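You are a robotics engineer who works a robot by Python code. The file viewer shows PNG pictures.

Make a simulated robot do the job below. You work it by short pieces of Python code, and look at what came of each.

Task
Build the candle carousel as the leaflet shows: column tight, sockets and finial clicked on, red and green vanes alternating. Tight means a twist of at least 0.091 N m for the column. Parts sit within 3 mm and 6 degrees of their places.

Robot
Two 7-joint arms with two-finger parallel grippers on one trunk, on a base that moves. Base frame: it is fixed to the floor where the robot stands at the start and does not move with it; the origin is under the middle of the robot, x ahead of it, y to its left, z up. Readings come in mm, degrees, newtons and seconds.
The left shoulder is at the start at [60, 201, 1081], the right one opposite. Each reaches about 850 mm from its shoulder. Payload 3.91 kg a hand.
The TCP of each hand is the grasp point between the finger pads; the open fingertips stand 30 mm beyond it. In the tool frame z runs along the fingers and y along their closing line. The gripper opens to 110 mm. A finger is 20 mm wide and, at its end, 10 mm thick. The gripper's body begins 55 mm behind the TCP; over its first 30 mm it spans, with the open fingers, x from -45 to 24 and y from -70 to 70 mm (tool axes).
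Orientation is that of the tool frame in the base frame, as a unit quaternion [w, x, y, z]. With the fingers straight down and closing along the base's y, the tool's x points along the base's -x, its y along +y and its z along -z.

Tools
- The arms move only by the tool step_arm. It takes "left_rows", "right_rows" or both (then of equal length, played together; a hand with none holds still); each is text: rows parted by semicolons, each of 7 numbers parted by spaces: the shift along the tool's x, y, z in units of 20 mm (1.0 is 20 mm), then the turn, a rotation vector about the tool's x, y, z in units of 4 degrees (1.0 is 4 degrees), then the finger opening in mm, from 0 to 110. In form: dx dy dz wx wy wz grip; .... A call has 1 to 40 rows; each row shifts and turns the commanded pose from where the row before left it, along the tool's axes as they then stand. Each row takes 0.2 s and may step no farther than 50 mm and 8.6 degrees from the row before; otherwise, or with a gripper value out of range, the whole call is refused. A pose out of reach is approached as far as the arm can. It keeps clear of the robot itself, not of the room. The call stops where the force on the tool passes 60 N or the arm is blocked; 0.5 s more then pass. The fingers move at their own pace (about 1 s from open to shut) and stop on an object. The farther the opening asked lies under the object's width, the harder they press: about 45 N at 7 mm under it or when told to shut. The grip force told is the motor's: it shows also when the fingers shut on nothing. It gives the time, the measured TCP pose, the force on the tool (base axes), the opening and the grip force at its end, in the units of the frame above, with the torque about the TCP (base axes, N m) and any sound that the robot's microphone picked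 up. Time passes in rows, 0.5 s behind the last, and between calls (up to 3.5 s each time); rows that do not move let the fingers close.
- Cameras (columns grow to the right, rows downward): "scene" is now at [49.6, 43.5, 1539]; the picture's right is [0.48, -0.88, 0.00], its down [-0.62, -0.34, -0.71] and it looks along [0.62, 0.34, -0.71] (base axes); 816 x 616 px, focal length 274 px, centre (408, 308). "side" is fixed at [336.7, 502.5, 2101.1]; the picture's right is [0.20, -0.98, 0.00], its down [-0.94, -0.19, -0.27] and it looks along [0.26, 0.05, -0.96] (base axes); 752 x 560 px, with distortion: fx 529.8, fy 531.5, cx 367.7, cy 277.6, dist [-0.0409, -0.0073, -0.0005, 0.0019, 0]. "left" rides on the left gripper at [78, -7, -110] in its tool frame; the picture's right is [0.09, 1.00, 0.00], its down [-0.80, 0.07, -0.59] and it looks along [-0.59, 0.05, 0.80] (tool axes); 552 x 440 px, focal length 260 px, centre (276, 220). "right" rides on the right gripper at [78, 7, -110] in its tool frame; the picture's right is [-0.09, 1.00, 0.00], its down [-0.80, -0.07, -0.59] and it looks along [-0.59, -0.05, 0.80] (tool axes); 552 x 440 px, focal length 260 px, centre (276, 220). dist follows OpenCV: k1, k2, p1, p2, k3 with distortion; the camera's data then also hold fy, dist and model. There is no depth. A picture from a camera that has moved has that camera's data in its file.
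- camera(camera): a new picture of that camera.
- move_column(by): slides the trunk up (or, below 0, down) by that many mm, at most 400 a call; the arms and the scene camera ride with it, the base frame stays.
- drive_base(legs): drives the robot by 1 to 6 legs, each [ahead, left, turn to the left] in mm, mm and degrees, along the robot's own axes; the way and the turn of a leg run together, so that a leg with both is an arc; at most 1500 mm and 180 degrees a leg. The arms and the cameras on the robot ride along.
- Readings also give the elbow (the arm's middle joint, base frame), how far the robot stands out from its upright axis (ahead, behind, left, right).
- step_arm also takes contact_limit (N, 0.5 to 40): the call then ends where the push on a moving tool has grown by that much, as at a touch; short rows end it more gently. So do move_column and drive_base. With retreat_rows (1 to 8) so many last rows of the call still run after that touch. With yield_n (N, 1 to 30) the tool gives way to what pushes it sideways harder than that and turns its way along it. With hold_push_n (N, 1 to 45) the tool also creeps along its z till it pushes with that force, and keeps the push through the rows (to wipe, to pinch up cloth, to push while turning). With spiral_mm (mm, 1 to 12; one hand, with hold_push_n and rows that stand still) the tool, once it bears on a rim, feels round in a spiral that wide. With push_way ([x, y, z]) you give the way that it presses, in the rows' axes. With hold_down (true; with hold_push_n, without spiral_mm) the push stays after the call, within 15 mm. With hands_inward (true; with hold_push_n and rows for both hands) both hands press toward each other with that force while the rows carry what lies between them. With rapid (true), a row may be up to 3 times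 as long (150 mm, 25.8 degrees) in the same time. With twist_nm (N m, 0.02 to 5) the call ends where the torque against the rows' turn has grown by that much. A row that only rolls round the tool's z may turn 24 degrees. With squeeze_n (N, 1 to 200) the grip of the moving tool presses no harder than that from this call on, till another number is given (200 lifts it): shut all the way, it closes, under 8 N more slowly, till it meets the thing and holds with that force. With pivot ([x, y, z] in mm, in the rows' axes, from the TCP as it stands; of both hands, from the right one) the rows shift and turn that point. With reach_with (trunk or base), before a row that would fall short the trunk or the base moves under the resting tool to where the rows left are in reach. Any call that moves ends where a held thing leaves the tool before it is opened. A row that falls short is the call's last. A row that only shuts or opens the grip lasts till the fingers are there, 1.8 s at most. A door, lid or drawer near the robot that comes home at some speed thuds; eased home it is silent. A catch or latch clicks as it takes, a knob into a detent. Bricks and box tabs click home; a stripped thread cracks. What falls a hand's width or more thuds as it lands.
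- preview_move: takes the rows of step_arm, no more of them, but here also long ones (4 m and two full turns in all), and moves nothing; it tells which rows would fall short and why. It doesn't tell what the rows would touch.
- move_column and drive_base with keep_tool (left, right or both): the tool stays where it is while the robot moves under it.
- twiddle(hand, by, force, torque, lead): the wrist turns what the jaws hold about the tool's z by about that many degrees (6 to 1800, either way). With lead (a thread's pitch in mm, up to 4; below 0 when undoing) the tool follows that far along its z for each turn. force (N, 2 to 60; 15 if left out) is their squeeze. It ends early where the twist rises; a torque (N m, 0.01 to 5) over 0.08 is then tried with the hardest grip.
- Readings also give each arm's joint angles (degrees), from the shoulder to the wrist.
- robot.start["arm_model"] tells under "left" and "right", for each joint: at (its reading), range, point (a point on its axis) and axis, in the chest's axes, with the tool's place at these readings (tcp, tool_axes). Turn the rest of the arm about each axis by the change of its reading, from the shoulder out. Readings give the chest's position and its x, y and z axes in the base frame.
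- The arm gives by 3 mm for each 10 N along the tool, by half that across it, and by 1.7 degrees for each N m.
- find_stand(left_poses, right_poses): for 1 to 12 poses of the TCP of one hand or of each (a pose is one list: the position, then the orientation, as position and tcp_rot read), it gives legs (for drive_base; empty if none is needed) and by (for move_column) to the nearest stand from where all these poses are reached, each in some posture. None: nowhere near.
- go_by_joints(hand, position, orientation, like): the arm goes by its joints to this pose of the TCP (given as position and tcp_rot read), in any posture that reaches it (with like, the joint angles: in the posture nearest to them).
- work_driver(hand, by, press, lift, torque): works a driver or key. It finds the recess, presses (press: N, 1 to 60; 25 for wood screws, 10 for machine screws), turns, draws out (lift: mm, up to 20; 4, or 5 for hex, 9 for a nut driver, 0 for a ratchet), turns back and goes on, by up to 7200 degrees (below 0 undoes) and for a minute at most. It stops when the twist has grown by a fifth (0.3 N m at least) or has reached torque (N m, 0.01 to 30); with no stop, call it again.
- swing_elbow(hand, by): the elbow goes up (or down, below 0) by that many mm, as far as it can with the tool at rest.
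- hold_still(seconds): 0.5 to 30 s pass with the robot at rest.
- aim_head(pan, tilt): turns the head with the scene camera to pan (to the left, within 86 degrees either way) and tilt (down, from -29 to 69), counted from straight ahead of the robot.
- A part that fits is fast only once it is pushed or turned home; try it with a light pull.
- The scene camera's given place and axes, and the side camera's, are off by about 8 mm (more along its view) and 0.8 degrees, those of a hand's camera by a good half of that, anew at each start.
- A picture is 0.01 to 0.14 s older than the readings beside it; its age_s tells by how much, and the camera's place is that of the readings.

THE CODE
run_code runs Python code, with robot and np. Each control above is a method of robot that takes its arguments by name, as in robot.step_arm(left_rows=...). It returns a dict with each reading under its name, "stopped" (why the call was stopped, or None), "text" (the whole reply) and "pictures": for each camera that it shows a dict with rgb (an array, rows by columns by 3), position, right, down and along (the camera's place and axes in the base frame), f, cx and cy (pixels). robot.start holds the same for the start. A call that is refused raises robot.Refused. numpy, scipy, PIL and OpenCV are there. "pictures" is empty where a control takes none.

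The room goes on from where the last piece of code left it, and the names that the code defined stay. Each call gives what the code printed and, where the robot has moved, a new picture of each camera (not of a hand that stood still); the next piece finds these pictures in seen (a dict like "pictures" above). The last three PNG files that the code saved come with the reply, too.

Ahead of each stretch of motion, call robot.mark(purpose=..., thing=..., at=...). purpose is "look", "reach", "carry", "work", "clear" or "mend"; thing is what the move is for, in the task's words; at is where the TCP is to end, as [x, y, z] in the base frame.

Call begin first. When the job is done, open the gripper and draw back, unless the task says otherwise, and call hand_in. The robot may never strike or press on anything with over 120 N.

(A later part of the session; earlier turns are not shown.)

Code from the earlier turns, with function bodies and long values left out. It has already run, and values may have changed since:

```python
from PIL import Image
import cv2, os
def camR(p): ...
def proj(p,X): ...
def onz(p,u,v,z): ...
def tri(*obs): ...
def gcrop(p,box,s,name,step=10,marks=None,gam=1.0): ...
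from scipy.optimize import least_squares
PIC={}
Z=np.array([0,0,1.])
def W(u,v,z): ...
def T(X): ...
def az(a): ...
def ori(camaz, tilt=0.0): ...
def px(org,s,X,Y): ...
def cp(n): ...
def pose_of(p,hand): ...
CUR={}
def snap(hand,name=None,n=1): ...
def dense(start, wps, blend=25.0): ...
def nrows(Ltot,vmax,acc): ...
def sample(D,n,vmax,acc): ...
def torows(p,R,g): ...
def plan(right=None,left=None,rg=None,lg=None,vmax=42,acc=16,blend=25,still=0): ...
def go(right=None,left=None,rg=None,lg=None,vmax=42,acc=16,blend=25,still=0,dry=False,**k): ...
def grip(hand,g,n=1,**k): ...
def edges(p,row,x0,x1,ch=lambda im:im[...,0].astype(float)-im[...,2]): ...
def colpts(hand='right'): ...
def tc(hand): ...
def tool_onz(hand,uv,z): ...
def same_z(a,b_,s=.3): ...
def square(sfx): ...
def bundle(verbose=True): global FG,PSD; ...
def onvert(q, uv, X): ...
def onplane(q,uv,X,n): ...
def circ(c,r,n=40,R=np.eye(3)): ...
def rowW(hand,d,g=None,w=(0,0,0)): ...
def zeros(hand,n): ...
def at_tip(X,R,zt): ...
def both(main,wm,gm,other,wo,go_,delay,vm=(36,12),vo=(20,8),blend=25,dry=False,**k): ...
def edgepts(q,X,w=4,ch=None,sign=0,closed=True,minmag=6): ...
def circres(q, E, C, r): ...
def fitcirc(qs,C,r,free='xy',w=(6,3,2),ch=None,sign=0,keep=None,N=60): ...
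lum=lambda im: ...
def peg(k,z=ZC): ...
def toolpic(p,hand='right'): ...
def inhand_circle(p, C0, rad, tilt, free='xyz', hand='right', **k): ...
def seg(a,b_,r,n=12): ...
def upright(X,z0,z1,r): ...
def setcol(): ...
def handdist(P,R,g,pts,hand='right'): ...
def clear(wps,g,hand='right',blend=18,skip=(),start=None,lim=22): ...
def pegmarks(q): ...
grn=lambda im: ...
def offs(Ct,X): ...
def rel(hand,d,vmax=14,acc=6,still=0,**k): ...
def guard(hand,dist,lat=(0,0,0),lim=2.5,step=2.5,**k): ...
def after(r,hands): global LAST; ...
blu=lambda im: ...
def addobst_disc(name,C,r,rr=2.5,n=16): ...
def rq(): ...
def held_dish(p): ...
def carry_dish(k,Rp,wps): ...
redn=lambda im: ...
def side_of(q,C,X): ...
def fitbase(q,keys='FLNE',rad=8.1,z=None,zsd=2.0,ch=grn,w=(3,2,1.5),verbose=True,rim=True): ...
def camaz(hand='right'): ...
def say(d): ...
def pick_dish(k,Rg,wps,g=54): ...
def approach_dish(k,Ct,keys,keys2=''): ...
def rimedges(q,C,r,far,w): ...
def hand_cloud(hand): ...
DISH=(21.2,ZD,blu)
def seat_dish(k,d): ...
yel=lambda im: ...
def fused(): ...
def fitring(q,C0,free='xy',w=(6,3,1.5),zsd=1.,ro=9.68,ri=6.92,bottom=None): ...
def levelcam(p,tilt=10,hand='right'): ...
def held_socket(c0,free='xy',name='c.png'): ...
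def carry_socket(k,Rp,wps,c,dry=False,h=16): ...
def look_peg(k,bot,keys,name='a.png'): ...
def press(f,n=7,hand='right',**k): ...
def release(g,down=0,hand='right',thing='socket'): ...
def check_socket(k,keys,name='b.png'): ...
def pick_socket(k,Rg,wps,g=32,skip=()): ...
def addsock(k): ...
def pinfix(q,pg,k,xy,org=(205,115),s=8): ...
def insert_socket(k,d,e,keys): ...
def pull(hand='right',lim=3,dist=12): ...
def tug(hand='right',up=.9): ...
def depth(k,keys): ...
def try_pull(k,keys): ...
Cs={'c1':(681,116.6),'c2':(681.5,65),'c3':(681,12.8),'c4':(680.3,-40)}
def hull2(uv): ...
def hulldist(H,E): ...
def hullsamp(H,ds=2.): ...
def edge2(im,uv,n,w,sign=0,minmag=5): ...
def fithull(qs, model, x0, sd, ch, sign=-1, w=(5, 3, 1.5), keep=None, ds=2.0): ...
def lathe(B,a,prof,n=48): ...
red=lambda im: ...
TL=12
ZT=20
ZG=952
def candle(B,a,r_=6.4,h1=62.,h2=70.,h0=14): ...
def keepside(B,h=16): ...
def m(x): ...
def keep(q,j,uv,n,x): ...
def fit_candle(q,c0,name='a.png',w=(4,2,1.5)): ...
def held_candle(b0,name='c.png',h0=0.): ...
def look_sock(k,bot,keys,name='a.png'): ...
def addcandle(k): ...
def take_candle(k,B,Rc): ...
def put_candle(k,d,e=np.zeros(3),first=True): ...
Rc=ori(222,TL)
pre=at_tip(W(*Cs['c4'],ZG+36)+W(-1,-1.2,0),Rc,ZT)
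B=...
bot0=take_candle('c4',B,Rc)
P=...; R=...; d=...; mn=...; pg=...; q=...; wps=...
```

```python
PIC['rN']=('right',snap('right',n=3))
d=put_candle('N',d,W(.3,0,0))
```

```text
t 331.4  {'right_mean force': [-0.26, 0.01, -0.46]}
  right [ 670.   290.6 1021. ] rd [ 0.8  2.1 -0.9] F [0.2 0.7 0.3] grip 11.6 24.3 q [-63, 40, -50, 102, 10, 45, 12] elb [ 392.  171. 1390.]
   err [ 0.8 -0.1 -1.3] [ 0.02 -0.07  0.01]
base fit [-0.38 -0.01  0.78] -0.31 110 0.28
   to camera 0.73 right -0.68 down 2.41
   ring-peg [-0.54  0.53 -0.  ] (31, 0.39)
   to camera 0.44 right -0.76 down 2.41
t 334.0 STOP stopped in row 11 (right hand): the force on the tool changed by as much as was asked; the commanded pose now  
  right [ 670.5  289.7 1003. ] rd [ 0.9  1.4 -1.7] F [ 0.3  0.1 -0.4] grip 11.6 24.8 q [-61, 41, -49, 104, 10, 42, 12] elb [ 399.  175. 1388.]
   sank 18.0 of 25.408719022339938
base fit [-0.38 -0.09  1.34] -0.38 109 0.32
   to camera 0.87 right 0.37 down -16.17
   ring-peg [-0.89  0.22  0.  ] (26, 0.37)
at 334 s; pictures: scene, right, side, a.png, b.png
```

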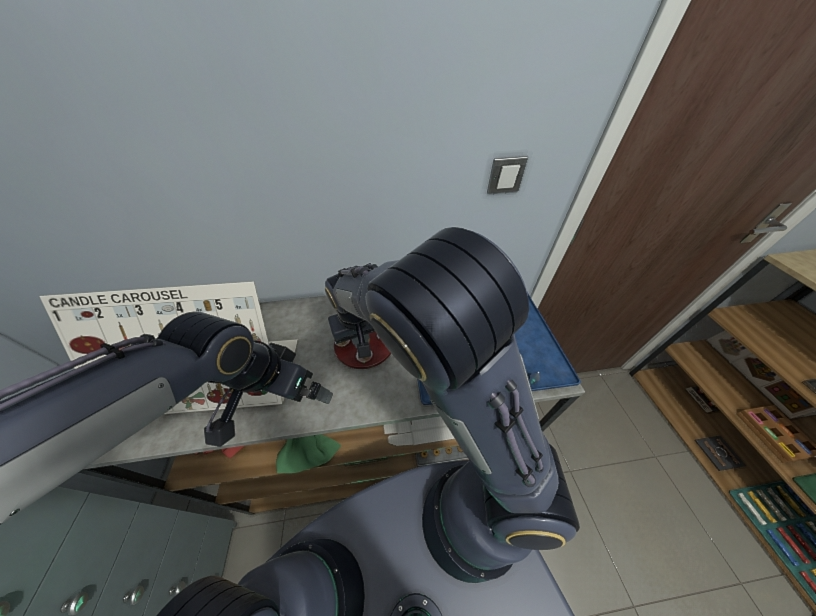

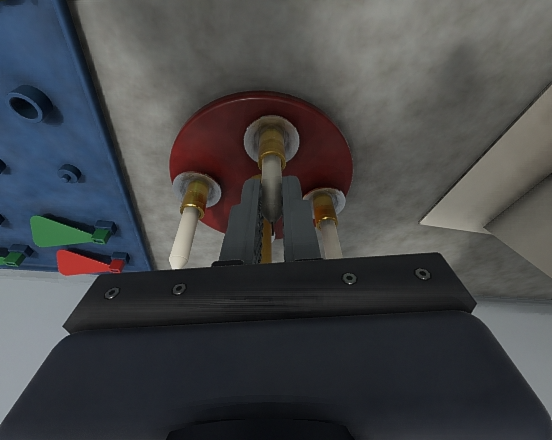

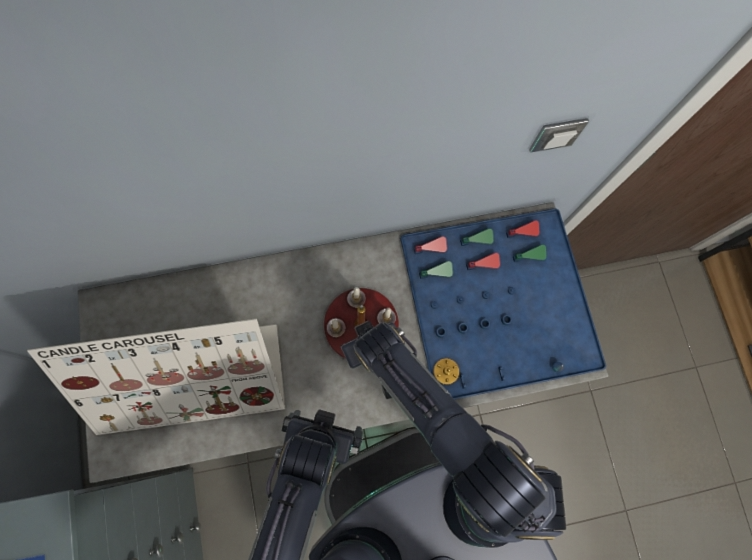

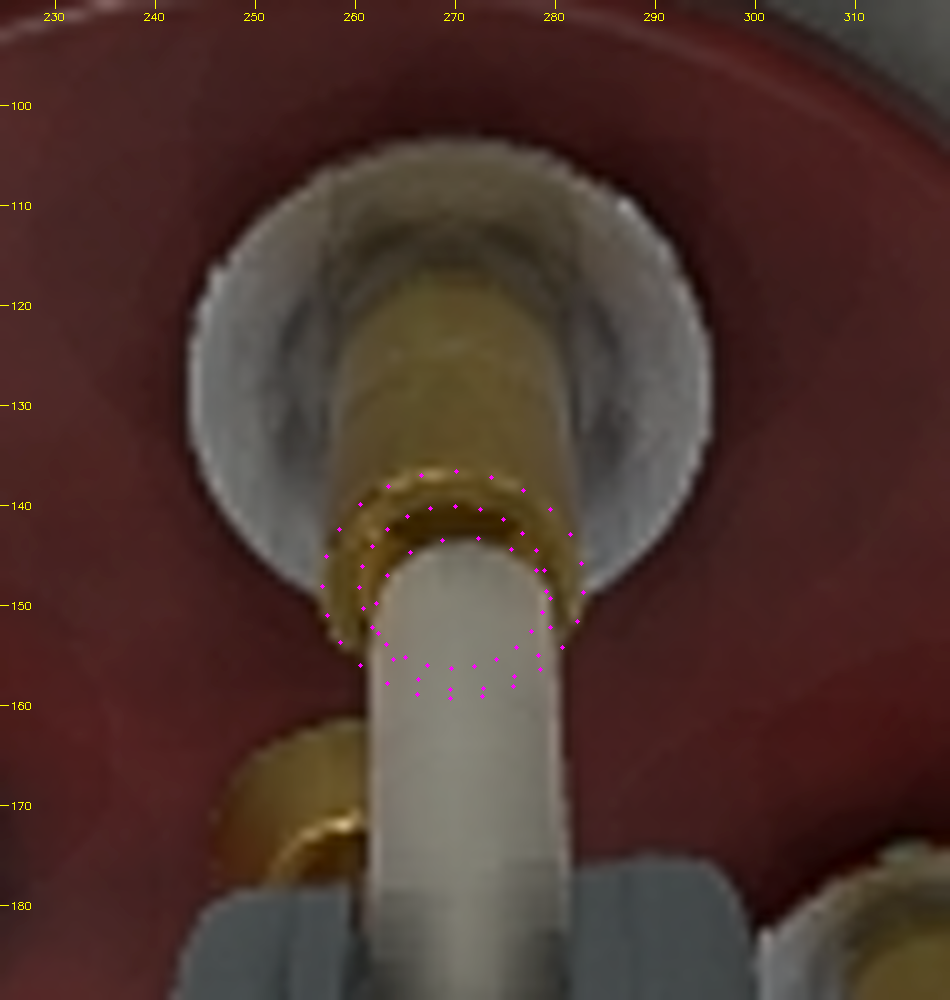

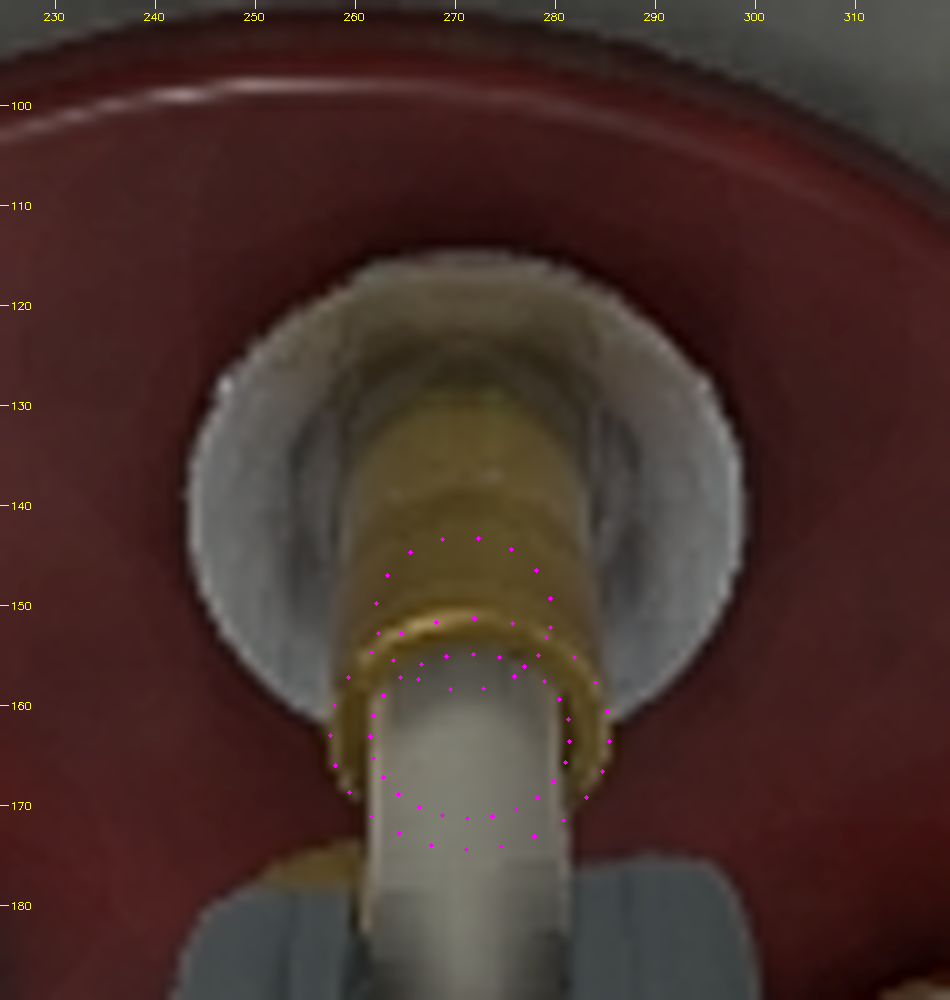

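```python
def around(n,X,half=50,s=6,gam=.8,marks=None):
    q=cp(n) if isinstance(n,str) else n;u,v=proj(q,X).round().astype(int)
    im=np.pad(q['rgb'],((300,300),(300,300),(0,0)));c=im[v+300-half:v+300+half,u+300-half:u+300+half]
    c=cv2.resize(c,None,fx=s,fy=s,interpolation=cv2.INTER_CUBIC);c=np.ascontiguousarray((255*(c/255.)**gam).astype(np.uint8))
    if marks is not None:
        for a,b in np.atleast_2d(proj(q,marks)): cv2.circle(c,(int(round((a-u+half+.5)*s-.5)),int(round((b-v+half+.5)*s-.5))),2,(255,0,255),-1)
    cv2.putText(c,'%s org %d %d s %d'%(n if isinstance(n,str) else '',u-half,v-half,s),(5,15),0,.5,(255,255,0),1);return c
def sheet(cs,name,cols=3):
    while len(cs)%cols: cs=cs+[np.zeros_like(cs[0])]
    Image.fromarray(np.vstack([np.hstack(cs[i:i+cols]) for i in range(0,len(cs),cols)])).save(name)
H=W(592,123,912)
for n in PIC:
    if PIC[n][0] in('right','left'):
        q=cp(n);c=(H-q['position'])@camR(q).T
        if c[2]>0:
            uv=proj(q,H)
            if 0<uv[0]<552 and -20<uv[1]<270: print(n,uv.round(),round(np.linalg.norm(c)),T(q['position']).round())
sheet([around(n,H,55,5) for n in('rc2','gc2','rc3','gc3','rc4','rh1')],'a.png')
```

```text
r0 [504. 171.] 536 [ 273. -108. 1276.]
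l0 [275. 215.] 465 [ 335.  205. 1291.]
r1 [114.  93.] 424 [ 492.  314. 1277.]
r10 [375. 252.] 288 [ 819.   44. 1070.]
l10 [116. 189.] 445 [ 423.  439. 1176.]
rv [478. 244.] 258 [ 738.  -51. 1036.]
rc1 [237. -19.] 191 [ 578.  143. 1102.]
rh1 [232.   1.] 155 [ 574.  144. 1065.]
rc2 [413.  92.] 228 [ 597.   -6. 1099.]
gc2 [435. 118.] 200 [ 597.   -6. 1065.]
rc3 [410. 179.] 283 [ 628.  -82. 1103.]
gc3 [424. 210.] 259 [ 626.  -83. 1065.]
rc4 [473. 160.] 298 [ 591. -106. 1103.]
gc4 [502. 187.] 275 [ 594. -106. 1065.]
at 334 s; pictures: a.png
```

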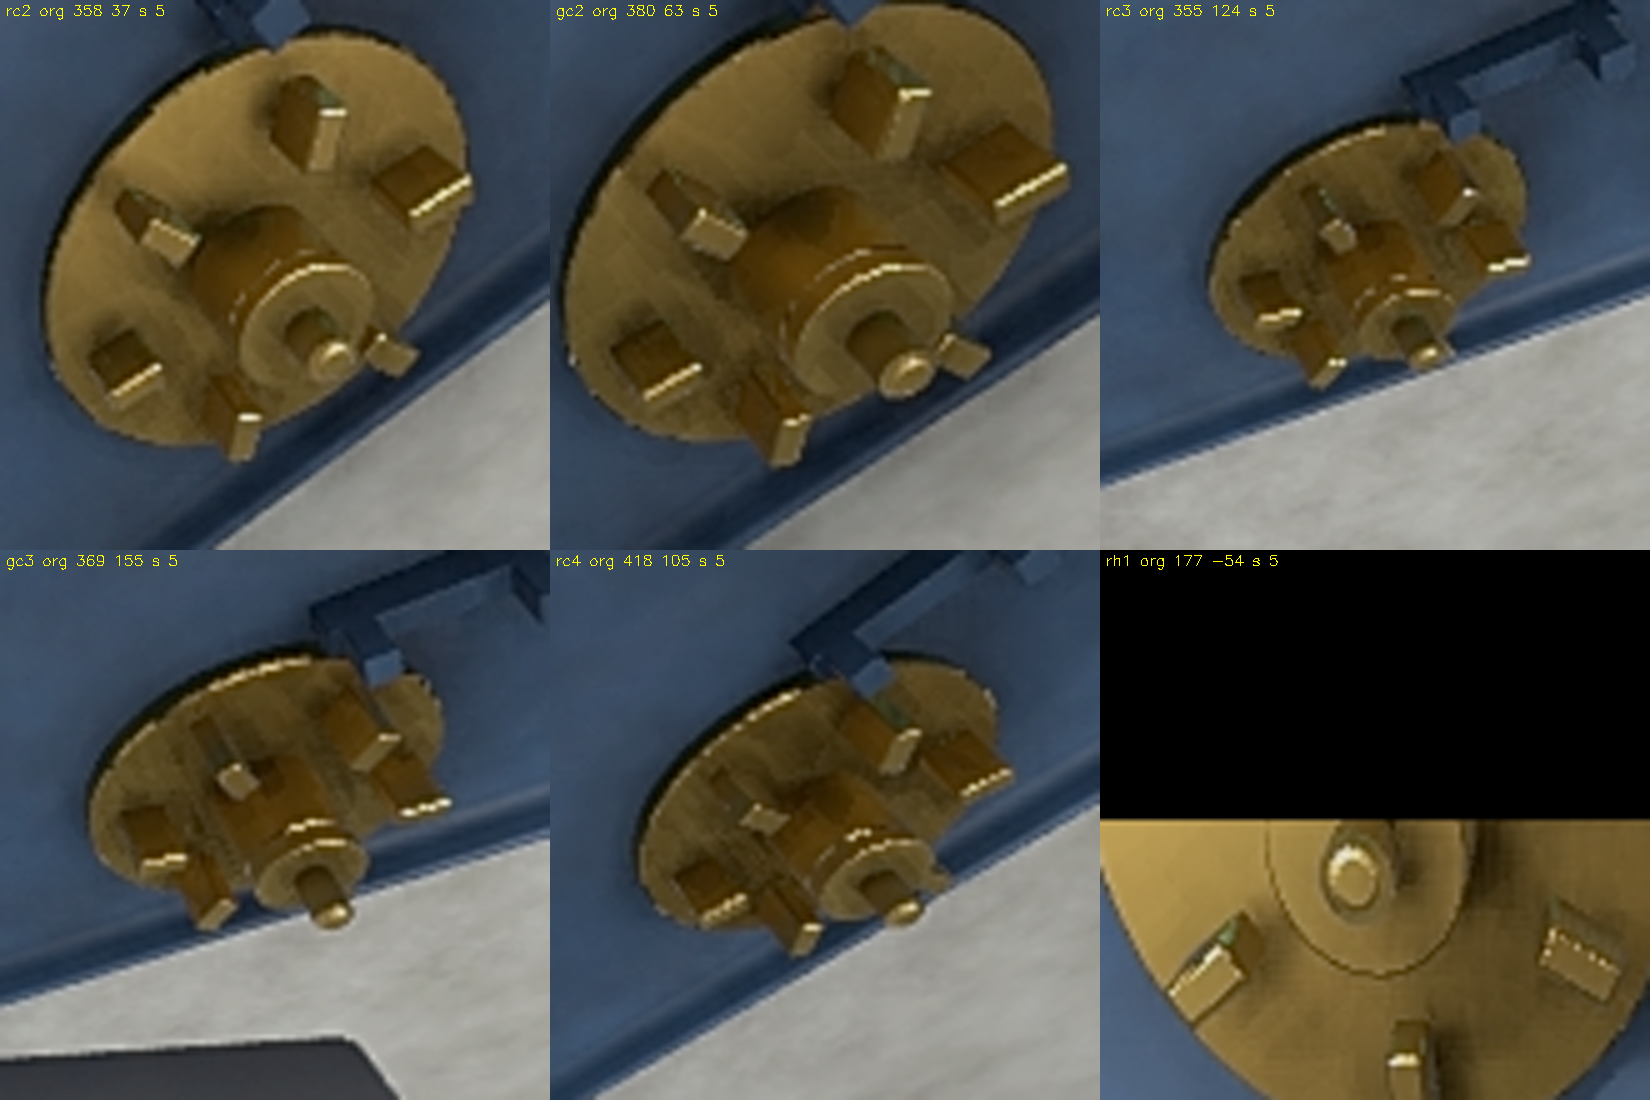

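```python
a=lambda X,Y:(cp('rc2'),*px((358,37),5,X,Y));b_=lambda X,Y:(cp('gc2'),*px((380,63),5,X-550,Y));c=lambda X,Y:(cp('rh1'),*px((177,-54),5,X-1100,Y-550))
g3=lambda X,Y:(cp('gc3'),*px((369,155),5,X,Y-550))
X,e=tri(a(333,357),b_(906,374),c(1353,877),g3(333,912));print('pin',T(X),e)
X,e=tri(a(307,324),b_(874,329),c(1369,860),g3(310,880));print('post',T(X),e)
for nm,o in dict(A=a(326,140),B=a(441,199),C=a(392,352),D=a(243,436),E=a(135,383),F=a(172,241),l=c(1207,985),m=c(1407,1077),r=c(1581,963)).items():
    print(nm,[T(onz(*o,z)).round(1) for z in(912,916)])
```

```text
pin [592.09 122.99 933.28] [1.0, 0.7, 0.2, 1.5]
post [592.16 123.04 924.88] [0.7, 0.1, 0.3, 0.7]
A [array([578.8, 111. , 912. ]), array([579.2, 108.5, 916. ])]
B [array([572.3, 130.4, 912. ]), array([572.8, 127.5, 916. ])]
C [array([586.5, 146.4, 912. ]), array([586.7, 143.1, 916. ])]
D [array([607.7, 141.5, 912. ]), array([607.4, 138.3, 916. ])]
E [array([613.6, 120.7, 912. ]), array([613.2, 118. , 916. ])]
F [array([598.8, 106.6, 912. ]), array([598.7, 104.2, 916. ])]
l [array([598.8, 102.4, 912. ]), array([598.1, 103.5, 916. ])]
m [array([611.2, 118.3, 912. ]), array([610.2, 119. , 916. ])]
r [array([606.7, 138. , 912. ]), array([605.8, 138.1, 916. ])]
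at 334 s; pictures: none, as the robot has not moved
```

```python
VN={'v1':(884.5,126),'v2':(884,10.8),'v3':(884,-103.6),'v4':(822,126.4),'v5':(822,11),'v6':(822.6,-104)}
L=[]
for k,c in VN.items():
    X=W(*c,918)
    for n in PIC:
        if PIC[n][0] in('right','left'):
            q=cp(n);cc=(X-q['position'])@camR(q).T
            if cc[2]>0:
                uv=proj(q,X)
                if 5<uv[0]<547 and 5<uv[1]<262-0.06*(uv[0]-276) and cc[2]<235: L.append((round(cc[2]),k,n,uv.round().tolist(),T(q['position']-X).round().tolist()))
for l in sorted(L): print(l)
sheet([around(n,W(VN[k][0],VN[k][1]-15,918),45,6,gam=.7) for _,k,n,_,_ in sorted(L)[:6]],'a.png')
sheet([around(n,W(VN[k][0],VN[k][1]-15,918),45,6,gam=.7) for _,k,n,_,_ in sorted(L)[6:12]],'b.png')
```

```text
(122, 'v4', 'r12', [144.0, 124.0], [-2.0, -83.0, 118.0])
(123, 'v4', 'r11', [144.0, 126.0], [-1.0, -84.0, 118.0])
(130, 'v5', 'rv', [114.0, 147.0], [-84.0, -62.0, 118.0])
(145, 'v4', 'r10', [161.0, 95.0], [-3.0, -82.0, 152.0])
(179, 'v6', 'rc3', [8.0, 98.0], [-195.0, 22.0, 185.0])
(193, 'v5', 'rc', [408.0, 245.0], [-176.0, -51.0, 117.0])
(230, 'v5', 'gc3', [132.0, 232.0], [-196.0, -94.0, 147.0])
(230, 'v6', 'r2', [67.0, 204.0], [-201.0, -93.0, 195.0])
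(232, 'v5', 'gc2', [125.0, 236.0], [-225.0, -17.0, 147.0])
(232, 'v6', 'gc4', [119.0, 236.0], [-229.0, -2.0, 147.0])
at 334 s; pictures: a.png, b.png
```

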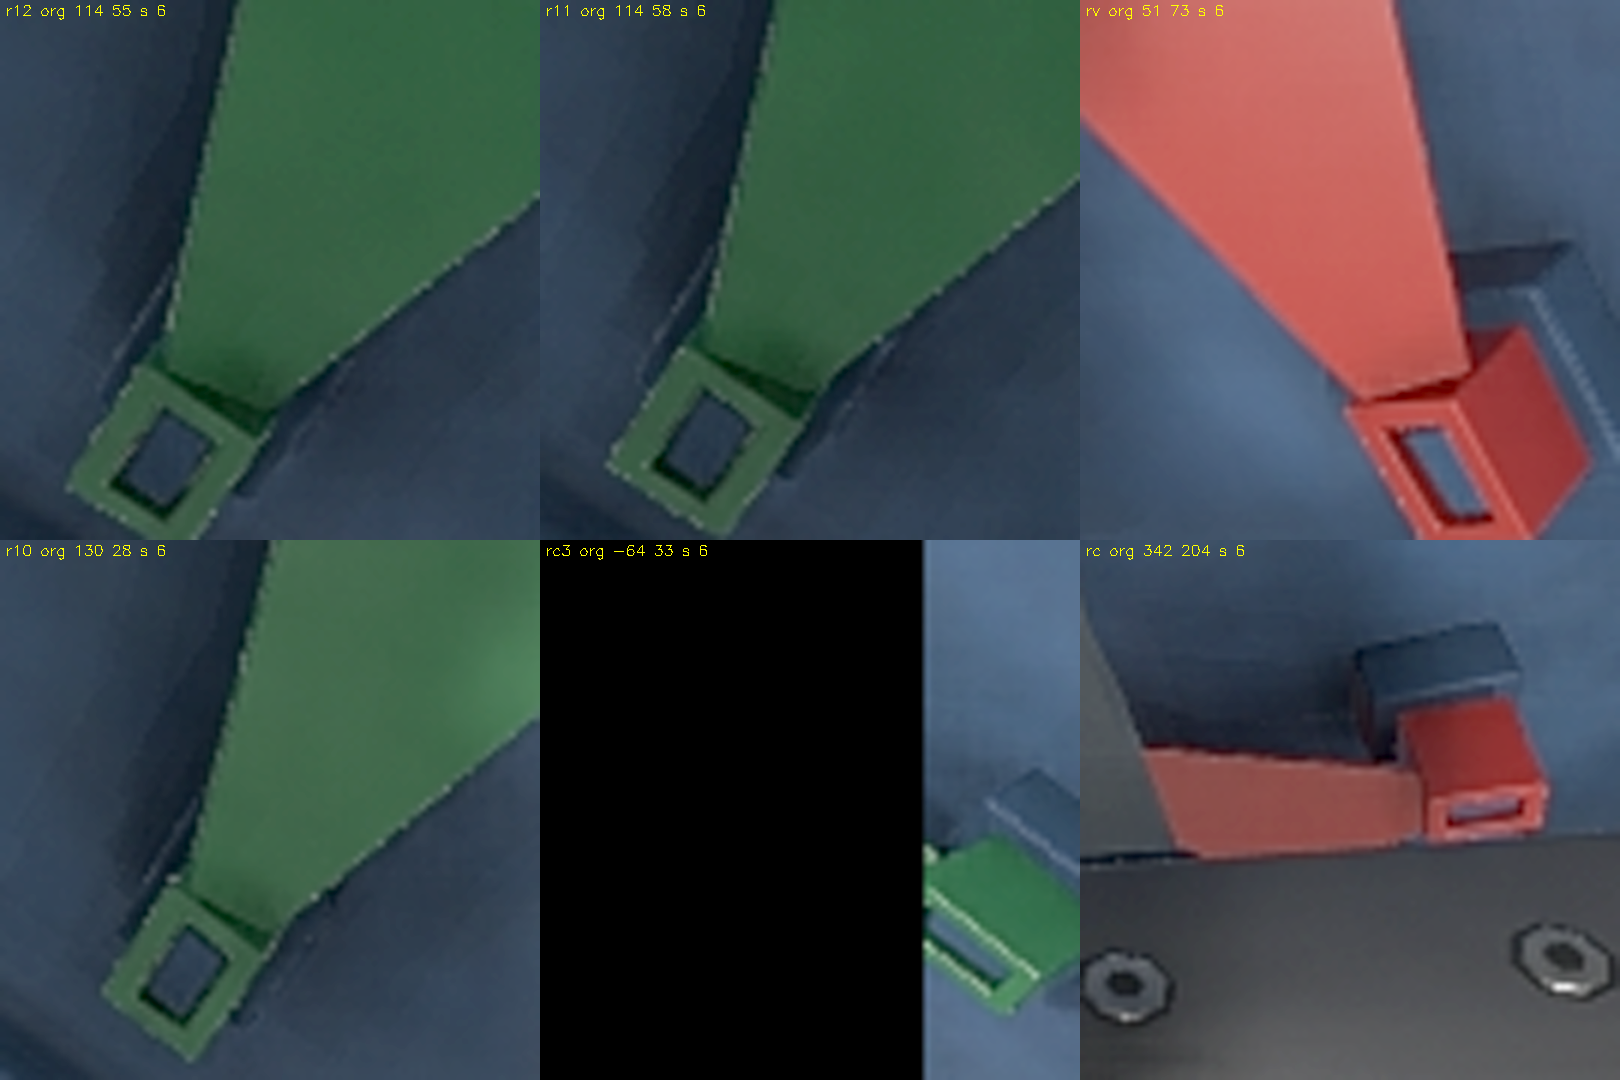

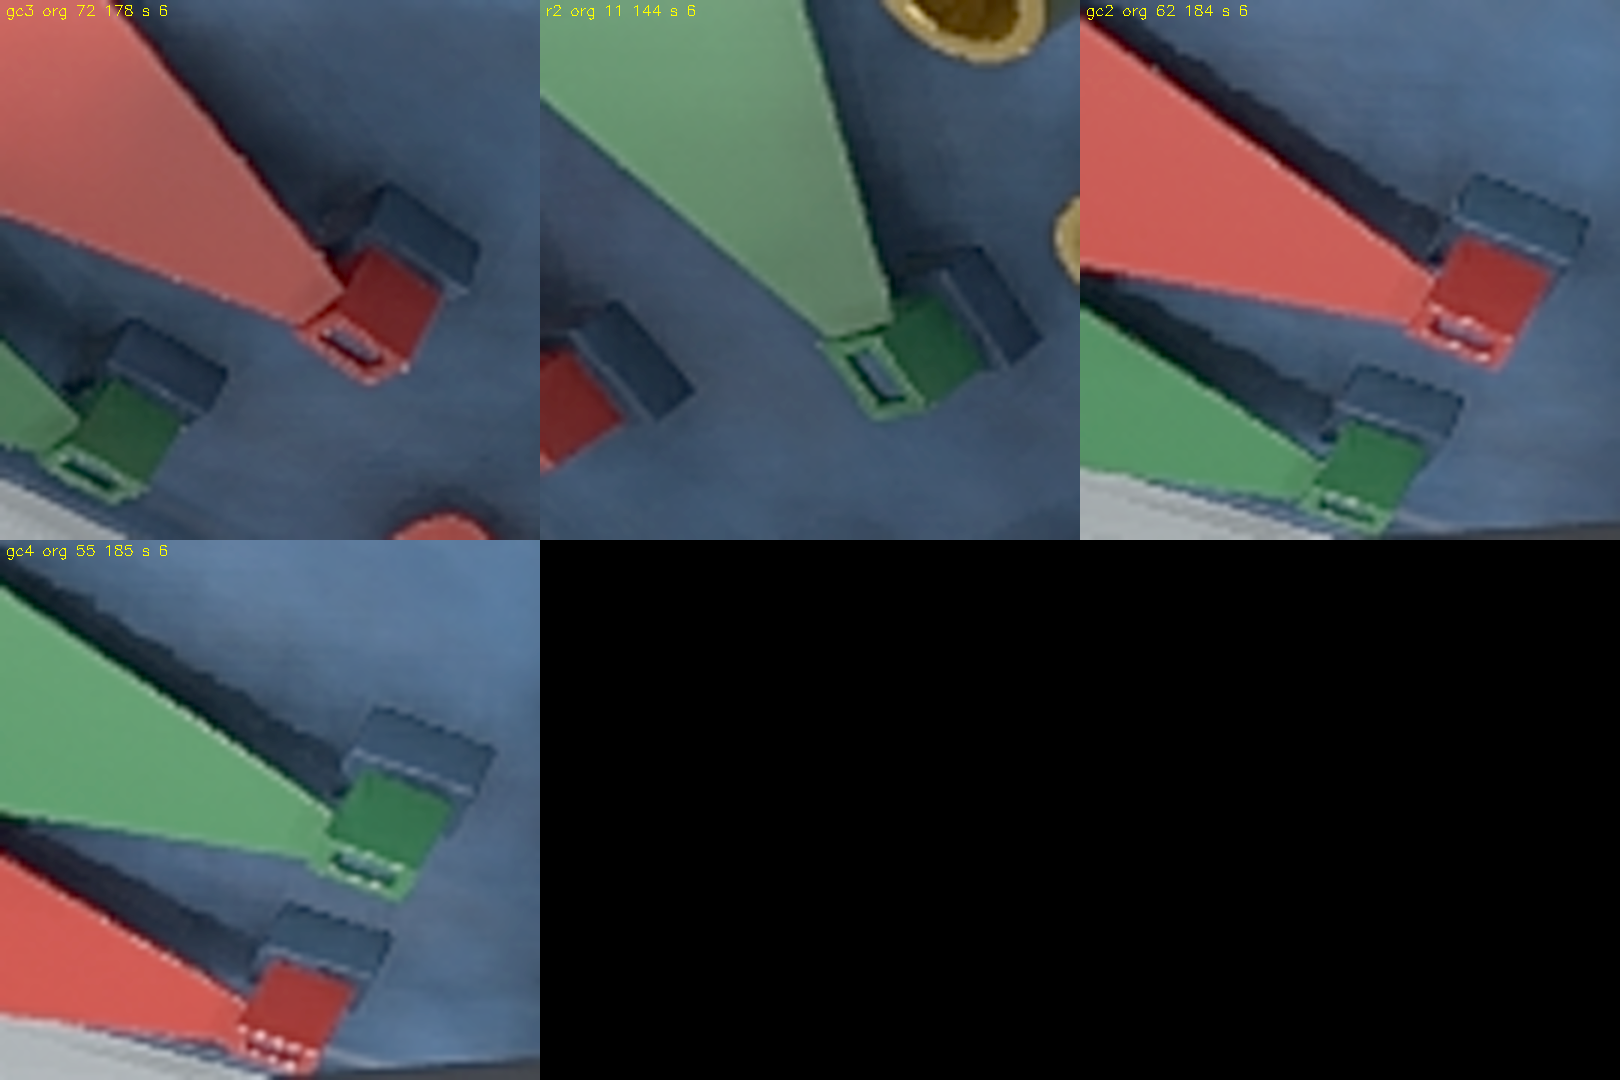

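```python
print({h:[np.round(j['range']).tolist() for j in robot.start['arm_model'][h]['joints']] if 'joints' in robot.start['arm_model'][h] else robot.start['arm_model'][h] for h in('right',)})
ims=[]
for n in ['r3','r4','r5','r6','r7','r8','r9','l2','l3','l4','l5','l6','l7','l8','l9','l10']:
    im=PIC[n][1]['rgb'][:300].copy();cv2.putText(im,n,(5,15),0,.5,(255,255,0),1);ims.append(im)
sheet(ims[:9],'a.png');sheet(ims[9:],'b.png')
```

```text
{'right': {'at': [-39.33, 23.06, 3.46, 87.64, -16.07, 83.52, 46.45], 'range': [[-129.0, 129.0], [-84.0, 118.0], [-147.0, 147.0], [2.0, 152.0], [-164.0, 164.0], [-115.0, 115.0], [-172.0, 172.0]], 'point': [[59.0, -146.8, -151.0], [58.9, -202.1, 0.1], [89.5, -210.5, 96.5], [160.9, -230.2, 321.2], [229.2, -158.2, 310.1], [374.4, -5.3, 286.5], [374.5, -5.2, 216.5]], 'axis': [[0.001, 0.3435, -0.9392], [-0.6341, 0.7264, 0.265], [0.302, -0.0829, 0.9497], [-0.6759, 0.6839, 0.2746], [0.6842, 0.7208, -0.1112], [-0.7254, 0.6884, -0.0005], [0.0015, 0.0009, -1.0]], 'slides': [False, False, False, False, False, False, False], 'tcp': [374.7, -5.1, 81.5], 'tool_axes': [[-1.0, -0.0009, -0.0015], [-0.0009, 1.0, 0.0009], [0.0015, 0.0009, -1.0]]}}
at 334 s; pictures: a.png, b.png
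```

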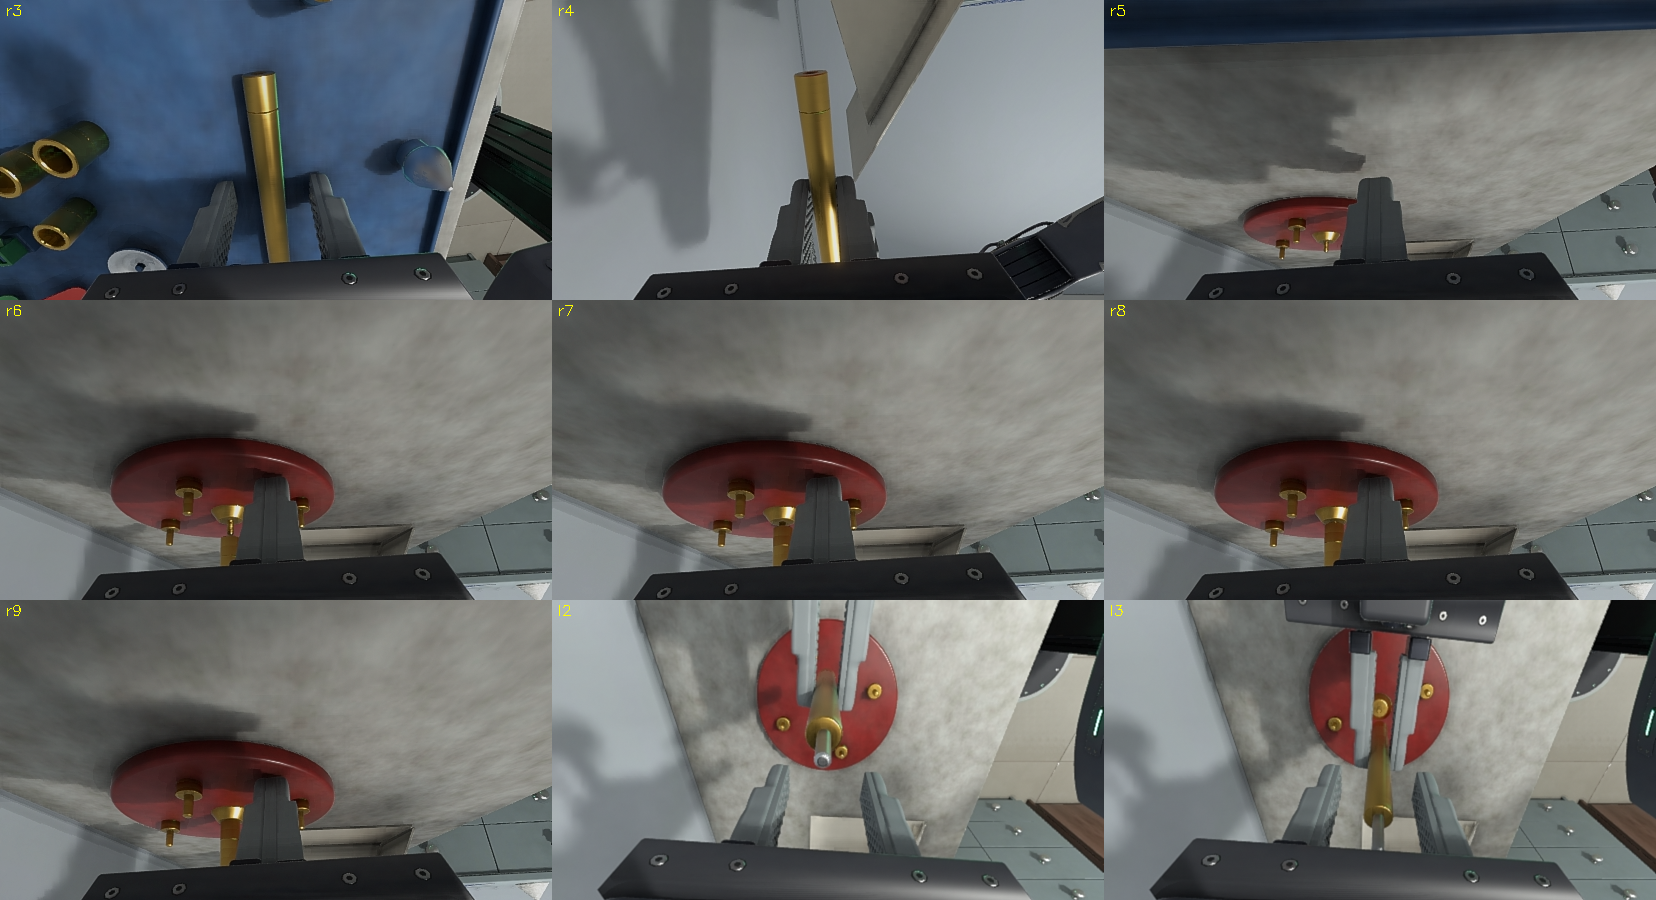

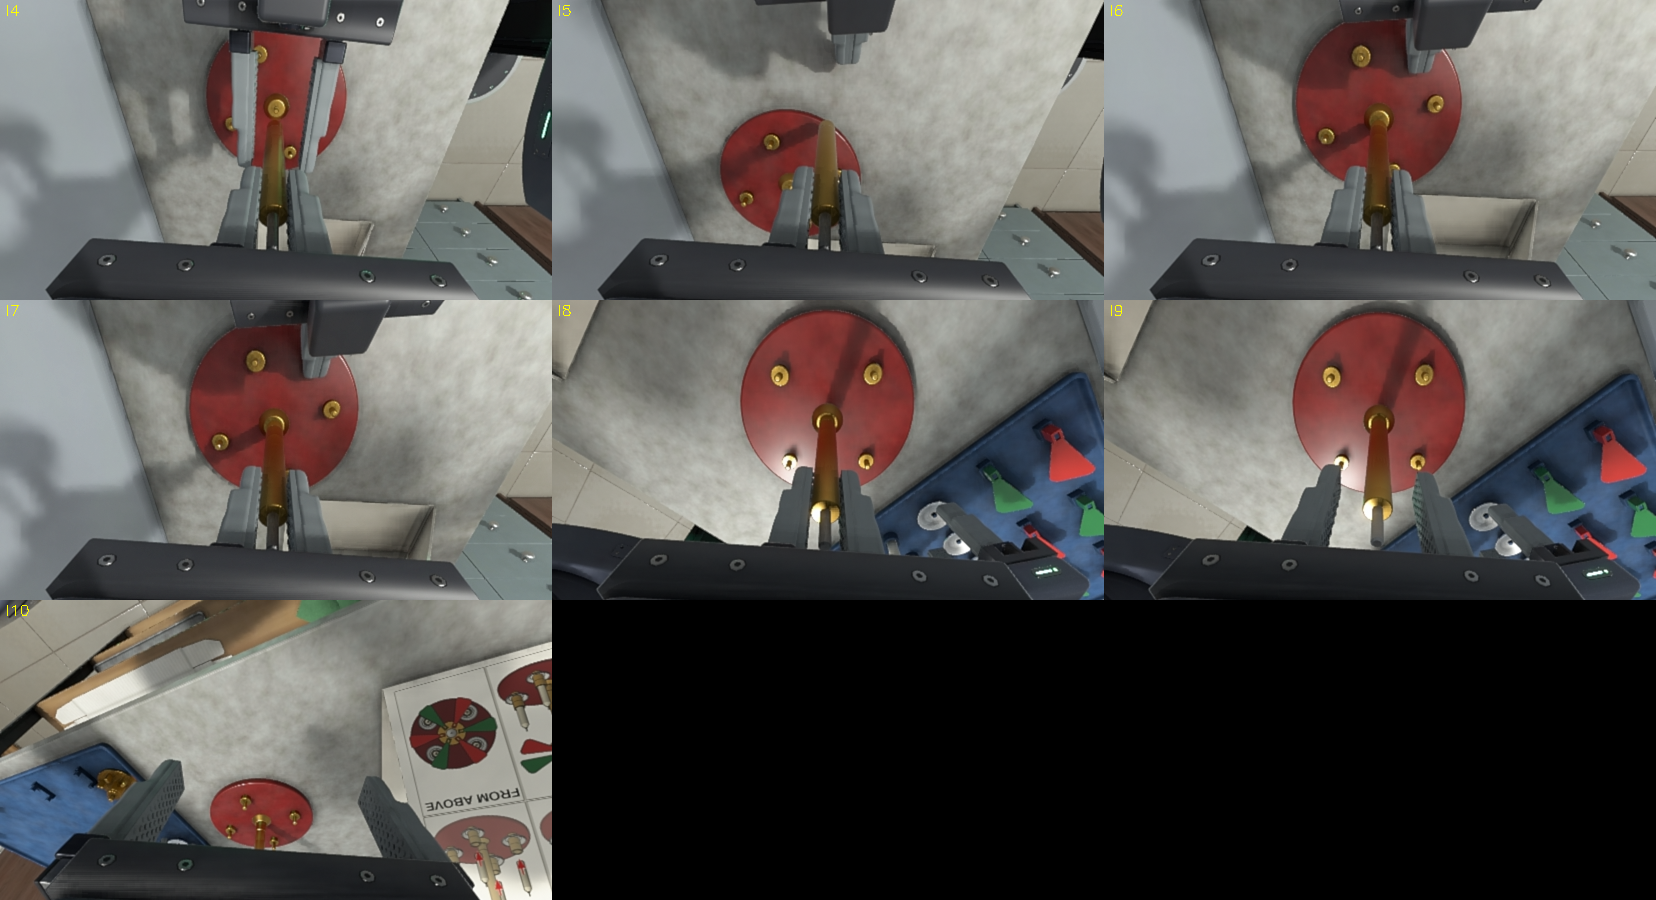

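```python
# vane frame: origin at block top centre, +x along the blade, z up
def boxpts(lo,hi): return np.array([[x,y,z] for x in(lo[0],hi[0]) for y in(lo[1],hi[1]) for z in(lo[2],hi[2])],float)
def vane_parts(g):
    a,b,h,zc,pit,w0,w1,Lb,rc=g;blk=boxpts([-a,-b,-h],[a,b,0])
    t=np.radians(np.linspace(-0,100,6));arc=np.c_[Lb-rc+rc*np.cos(t),w1-rc+rc*np.sin(t)]
    P=np.vstack([[a,w0],[a,-w0],arc,arc*[1,-1]]);c,s=np.cos(np.radians(pit)),np.sin(np.radians(pit))
    bl=np.vstack([np.c_[P[:,0],P[:,1]*c-k*s,zc+P[:,1]*s+k*c] for k in(-.6,.6)]);return [blk,bl]
def Rz(a): x=az(a);return np.array([x,np.cross(Z,x),Z]).T
def keepv(model):
    def k(q,j,uv,n,x):
        M=model(x,q);o=M[j^1];return (hulldist(hull2(proj(q,o)),uv)>2.)&(uv[:,1]<255-0.06*(uv[:,0]-276))&(uv[:,0]<198)
    return k
def multifit(items,g0,gsd,pos,ch,w=(5,3,1.5)):
    # items: pictures; each has its own shift
    n=len(items);x0=np.r_[g0,pos,270,np.zeros(3*n)];sd=np.r_[gsd,2,2,1.5,2,np.ones(3*n)];x=x0.copy();ng=len(g0)
    def M(x,i): return [p@Rz(x[ng+3]).T+W(*x[ng:ng+3])+x[ng+4+3*i:ng+7+3*i] for p in vane_parts(x[:ng])]
    for ww in w:
        Es=[]
        for i,q in enumerate(items):
            im=ch(q['rgb'].astype(float));Ms=M(x,i)
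            for j in(0,1):
                uv,nn=hullsamp(hull2(proj(q,Ms[j])),1.5 if j==0 else 4)
                m=(hulldist(hull2(proj(q,Ms[1-j])),uv)>1.5+ww/2)&(uv[:,1]<255-0.06*(uv[:,0]-276))&((uv[:,0]<195)|(uv[:,1]<170))
                E=edge2(im,uv[m],nn[m],ww,-1)[0]
                if len(E): Es.append((i,j,E))
        f=lambda x:np.concatenate([hulldist(hull2(proj(items[i],M(x,i)[j])),E) for i,j,E in Es])
        s=least_squares(lambda y:np.r_[f(x0+y*sd),y],(x-x0)/sd,loss='cauchy',f_scale=.5 if ww<3 else 1.5);x=x0+s.x*sd
    e=np.abs(f(x));print(x[:ng].round(2),x[ng:ng+4].round(1),x[ng+4:].reshape(-1,3).round(1).tolist(),len(e),(e<.7).sum());return x,M
ns=['rv','gc3','gc2','rc2','rc3'];items=[cp(n) for n in ns]
g0=[6.8,4.5,12,-2.5,-28,4.5,19,69,6];rb=lambda im:im[...,0]-im[...,2]
x,M=multifit(items,g0,[1,1,2,2,8,1,3,4,2],[822,11,921],rb,w=(8,5,3,1.5))
sheet([around(q,W(822,-18,918),75,4,gam=.7,marks=np.vstack(M(x,i))) for i,q in enumerate(items)],'a.png')
```

```text
[ 6.34  4.97 13.38 -3.97 30.06  4.08 18.4  68.73  7.42] [822.7  12.  921.7 267.5] [[0.2, -0.1, 0.4], [-0.1, -1.0, 0.0], [2.6, 1.7, -2.7], [3.2, 0.7, -1.4], [-0.3, 0.1, 0.2]] 469 432
at 334 s; pictures: a.png
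```

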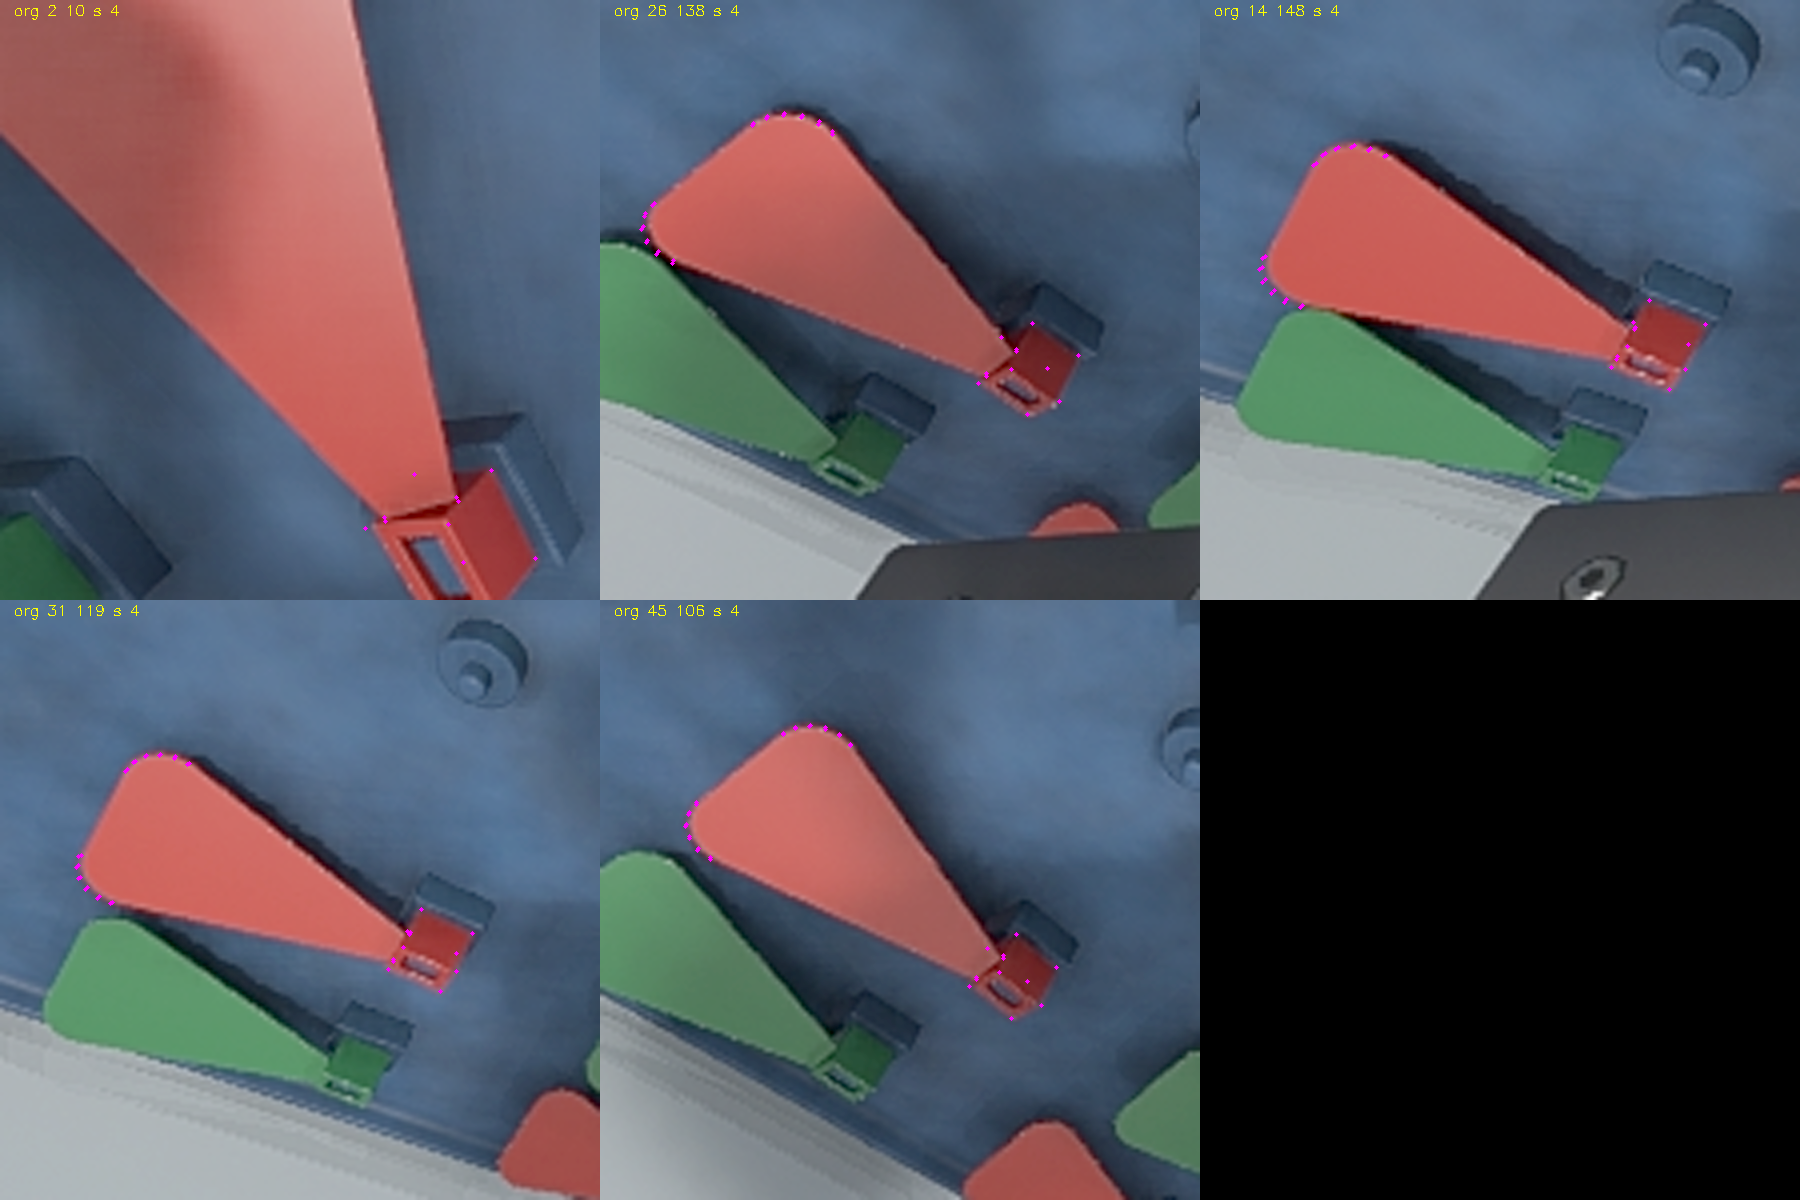

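```python
print({k:v for k,v in LAST.items() if 'chest' in k})
cpos=np.array(LAST['chest_position']) if 'chest_position' in LAST else None
pl=snap('left',n=3)
Image.fromarray(np.hstack([gcrop(pl,(110,145,200,245),8,None,gam=.7),gcrop(pl,(345,160,435,260),8,None,gam=.7)])).save('a.png')
gcrop(PIC['l3'][1],(225,20,345,190),7,'b.png',gam=.9)
```

```text
{'chest position': [104.0, 296.5, 1082.0], 'chest axes': [[0.7945, 0.6072, -0.0013], [-0.6072, 0.7945, -0.0004], [0.0008, 0.0012, 1.0]]}
at 334 s; pictures: a.png, b.png
```

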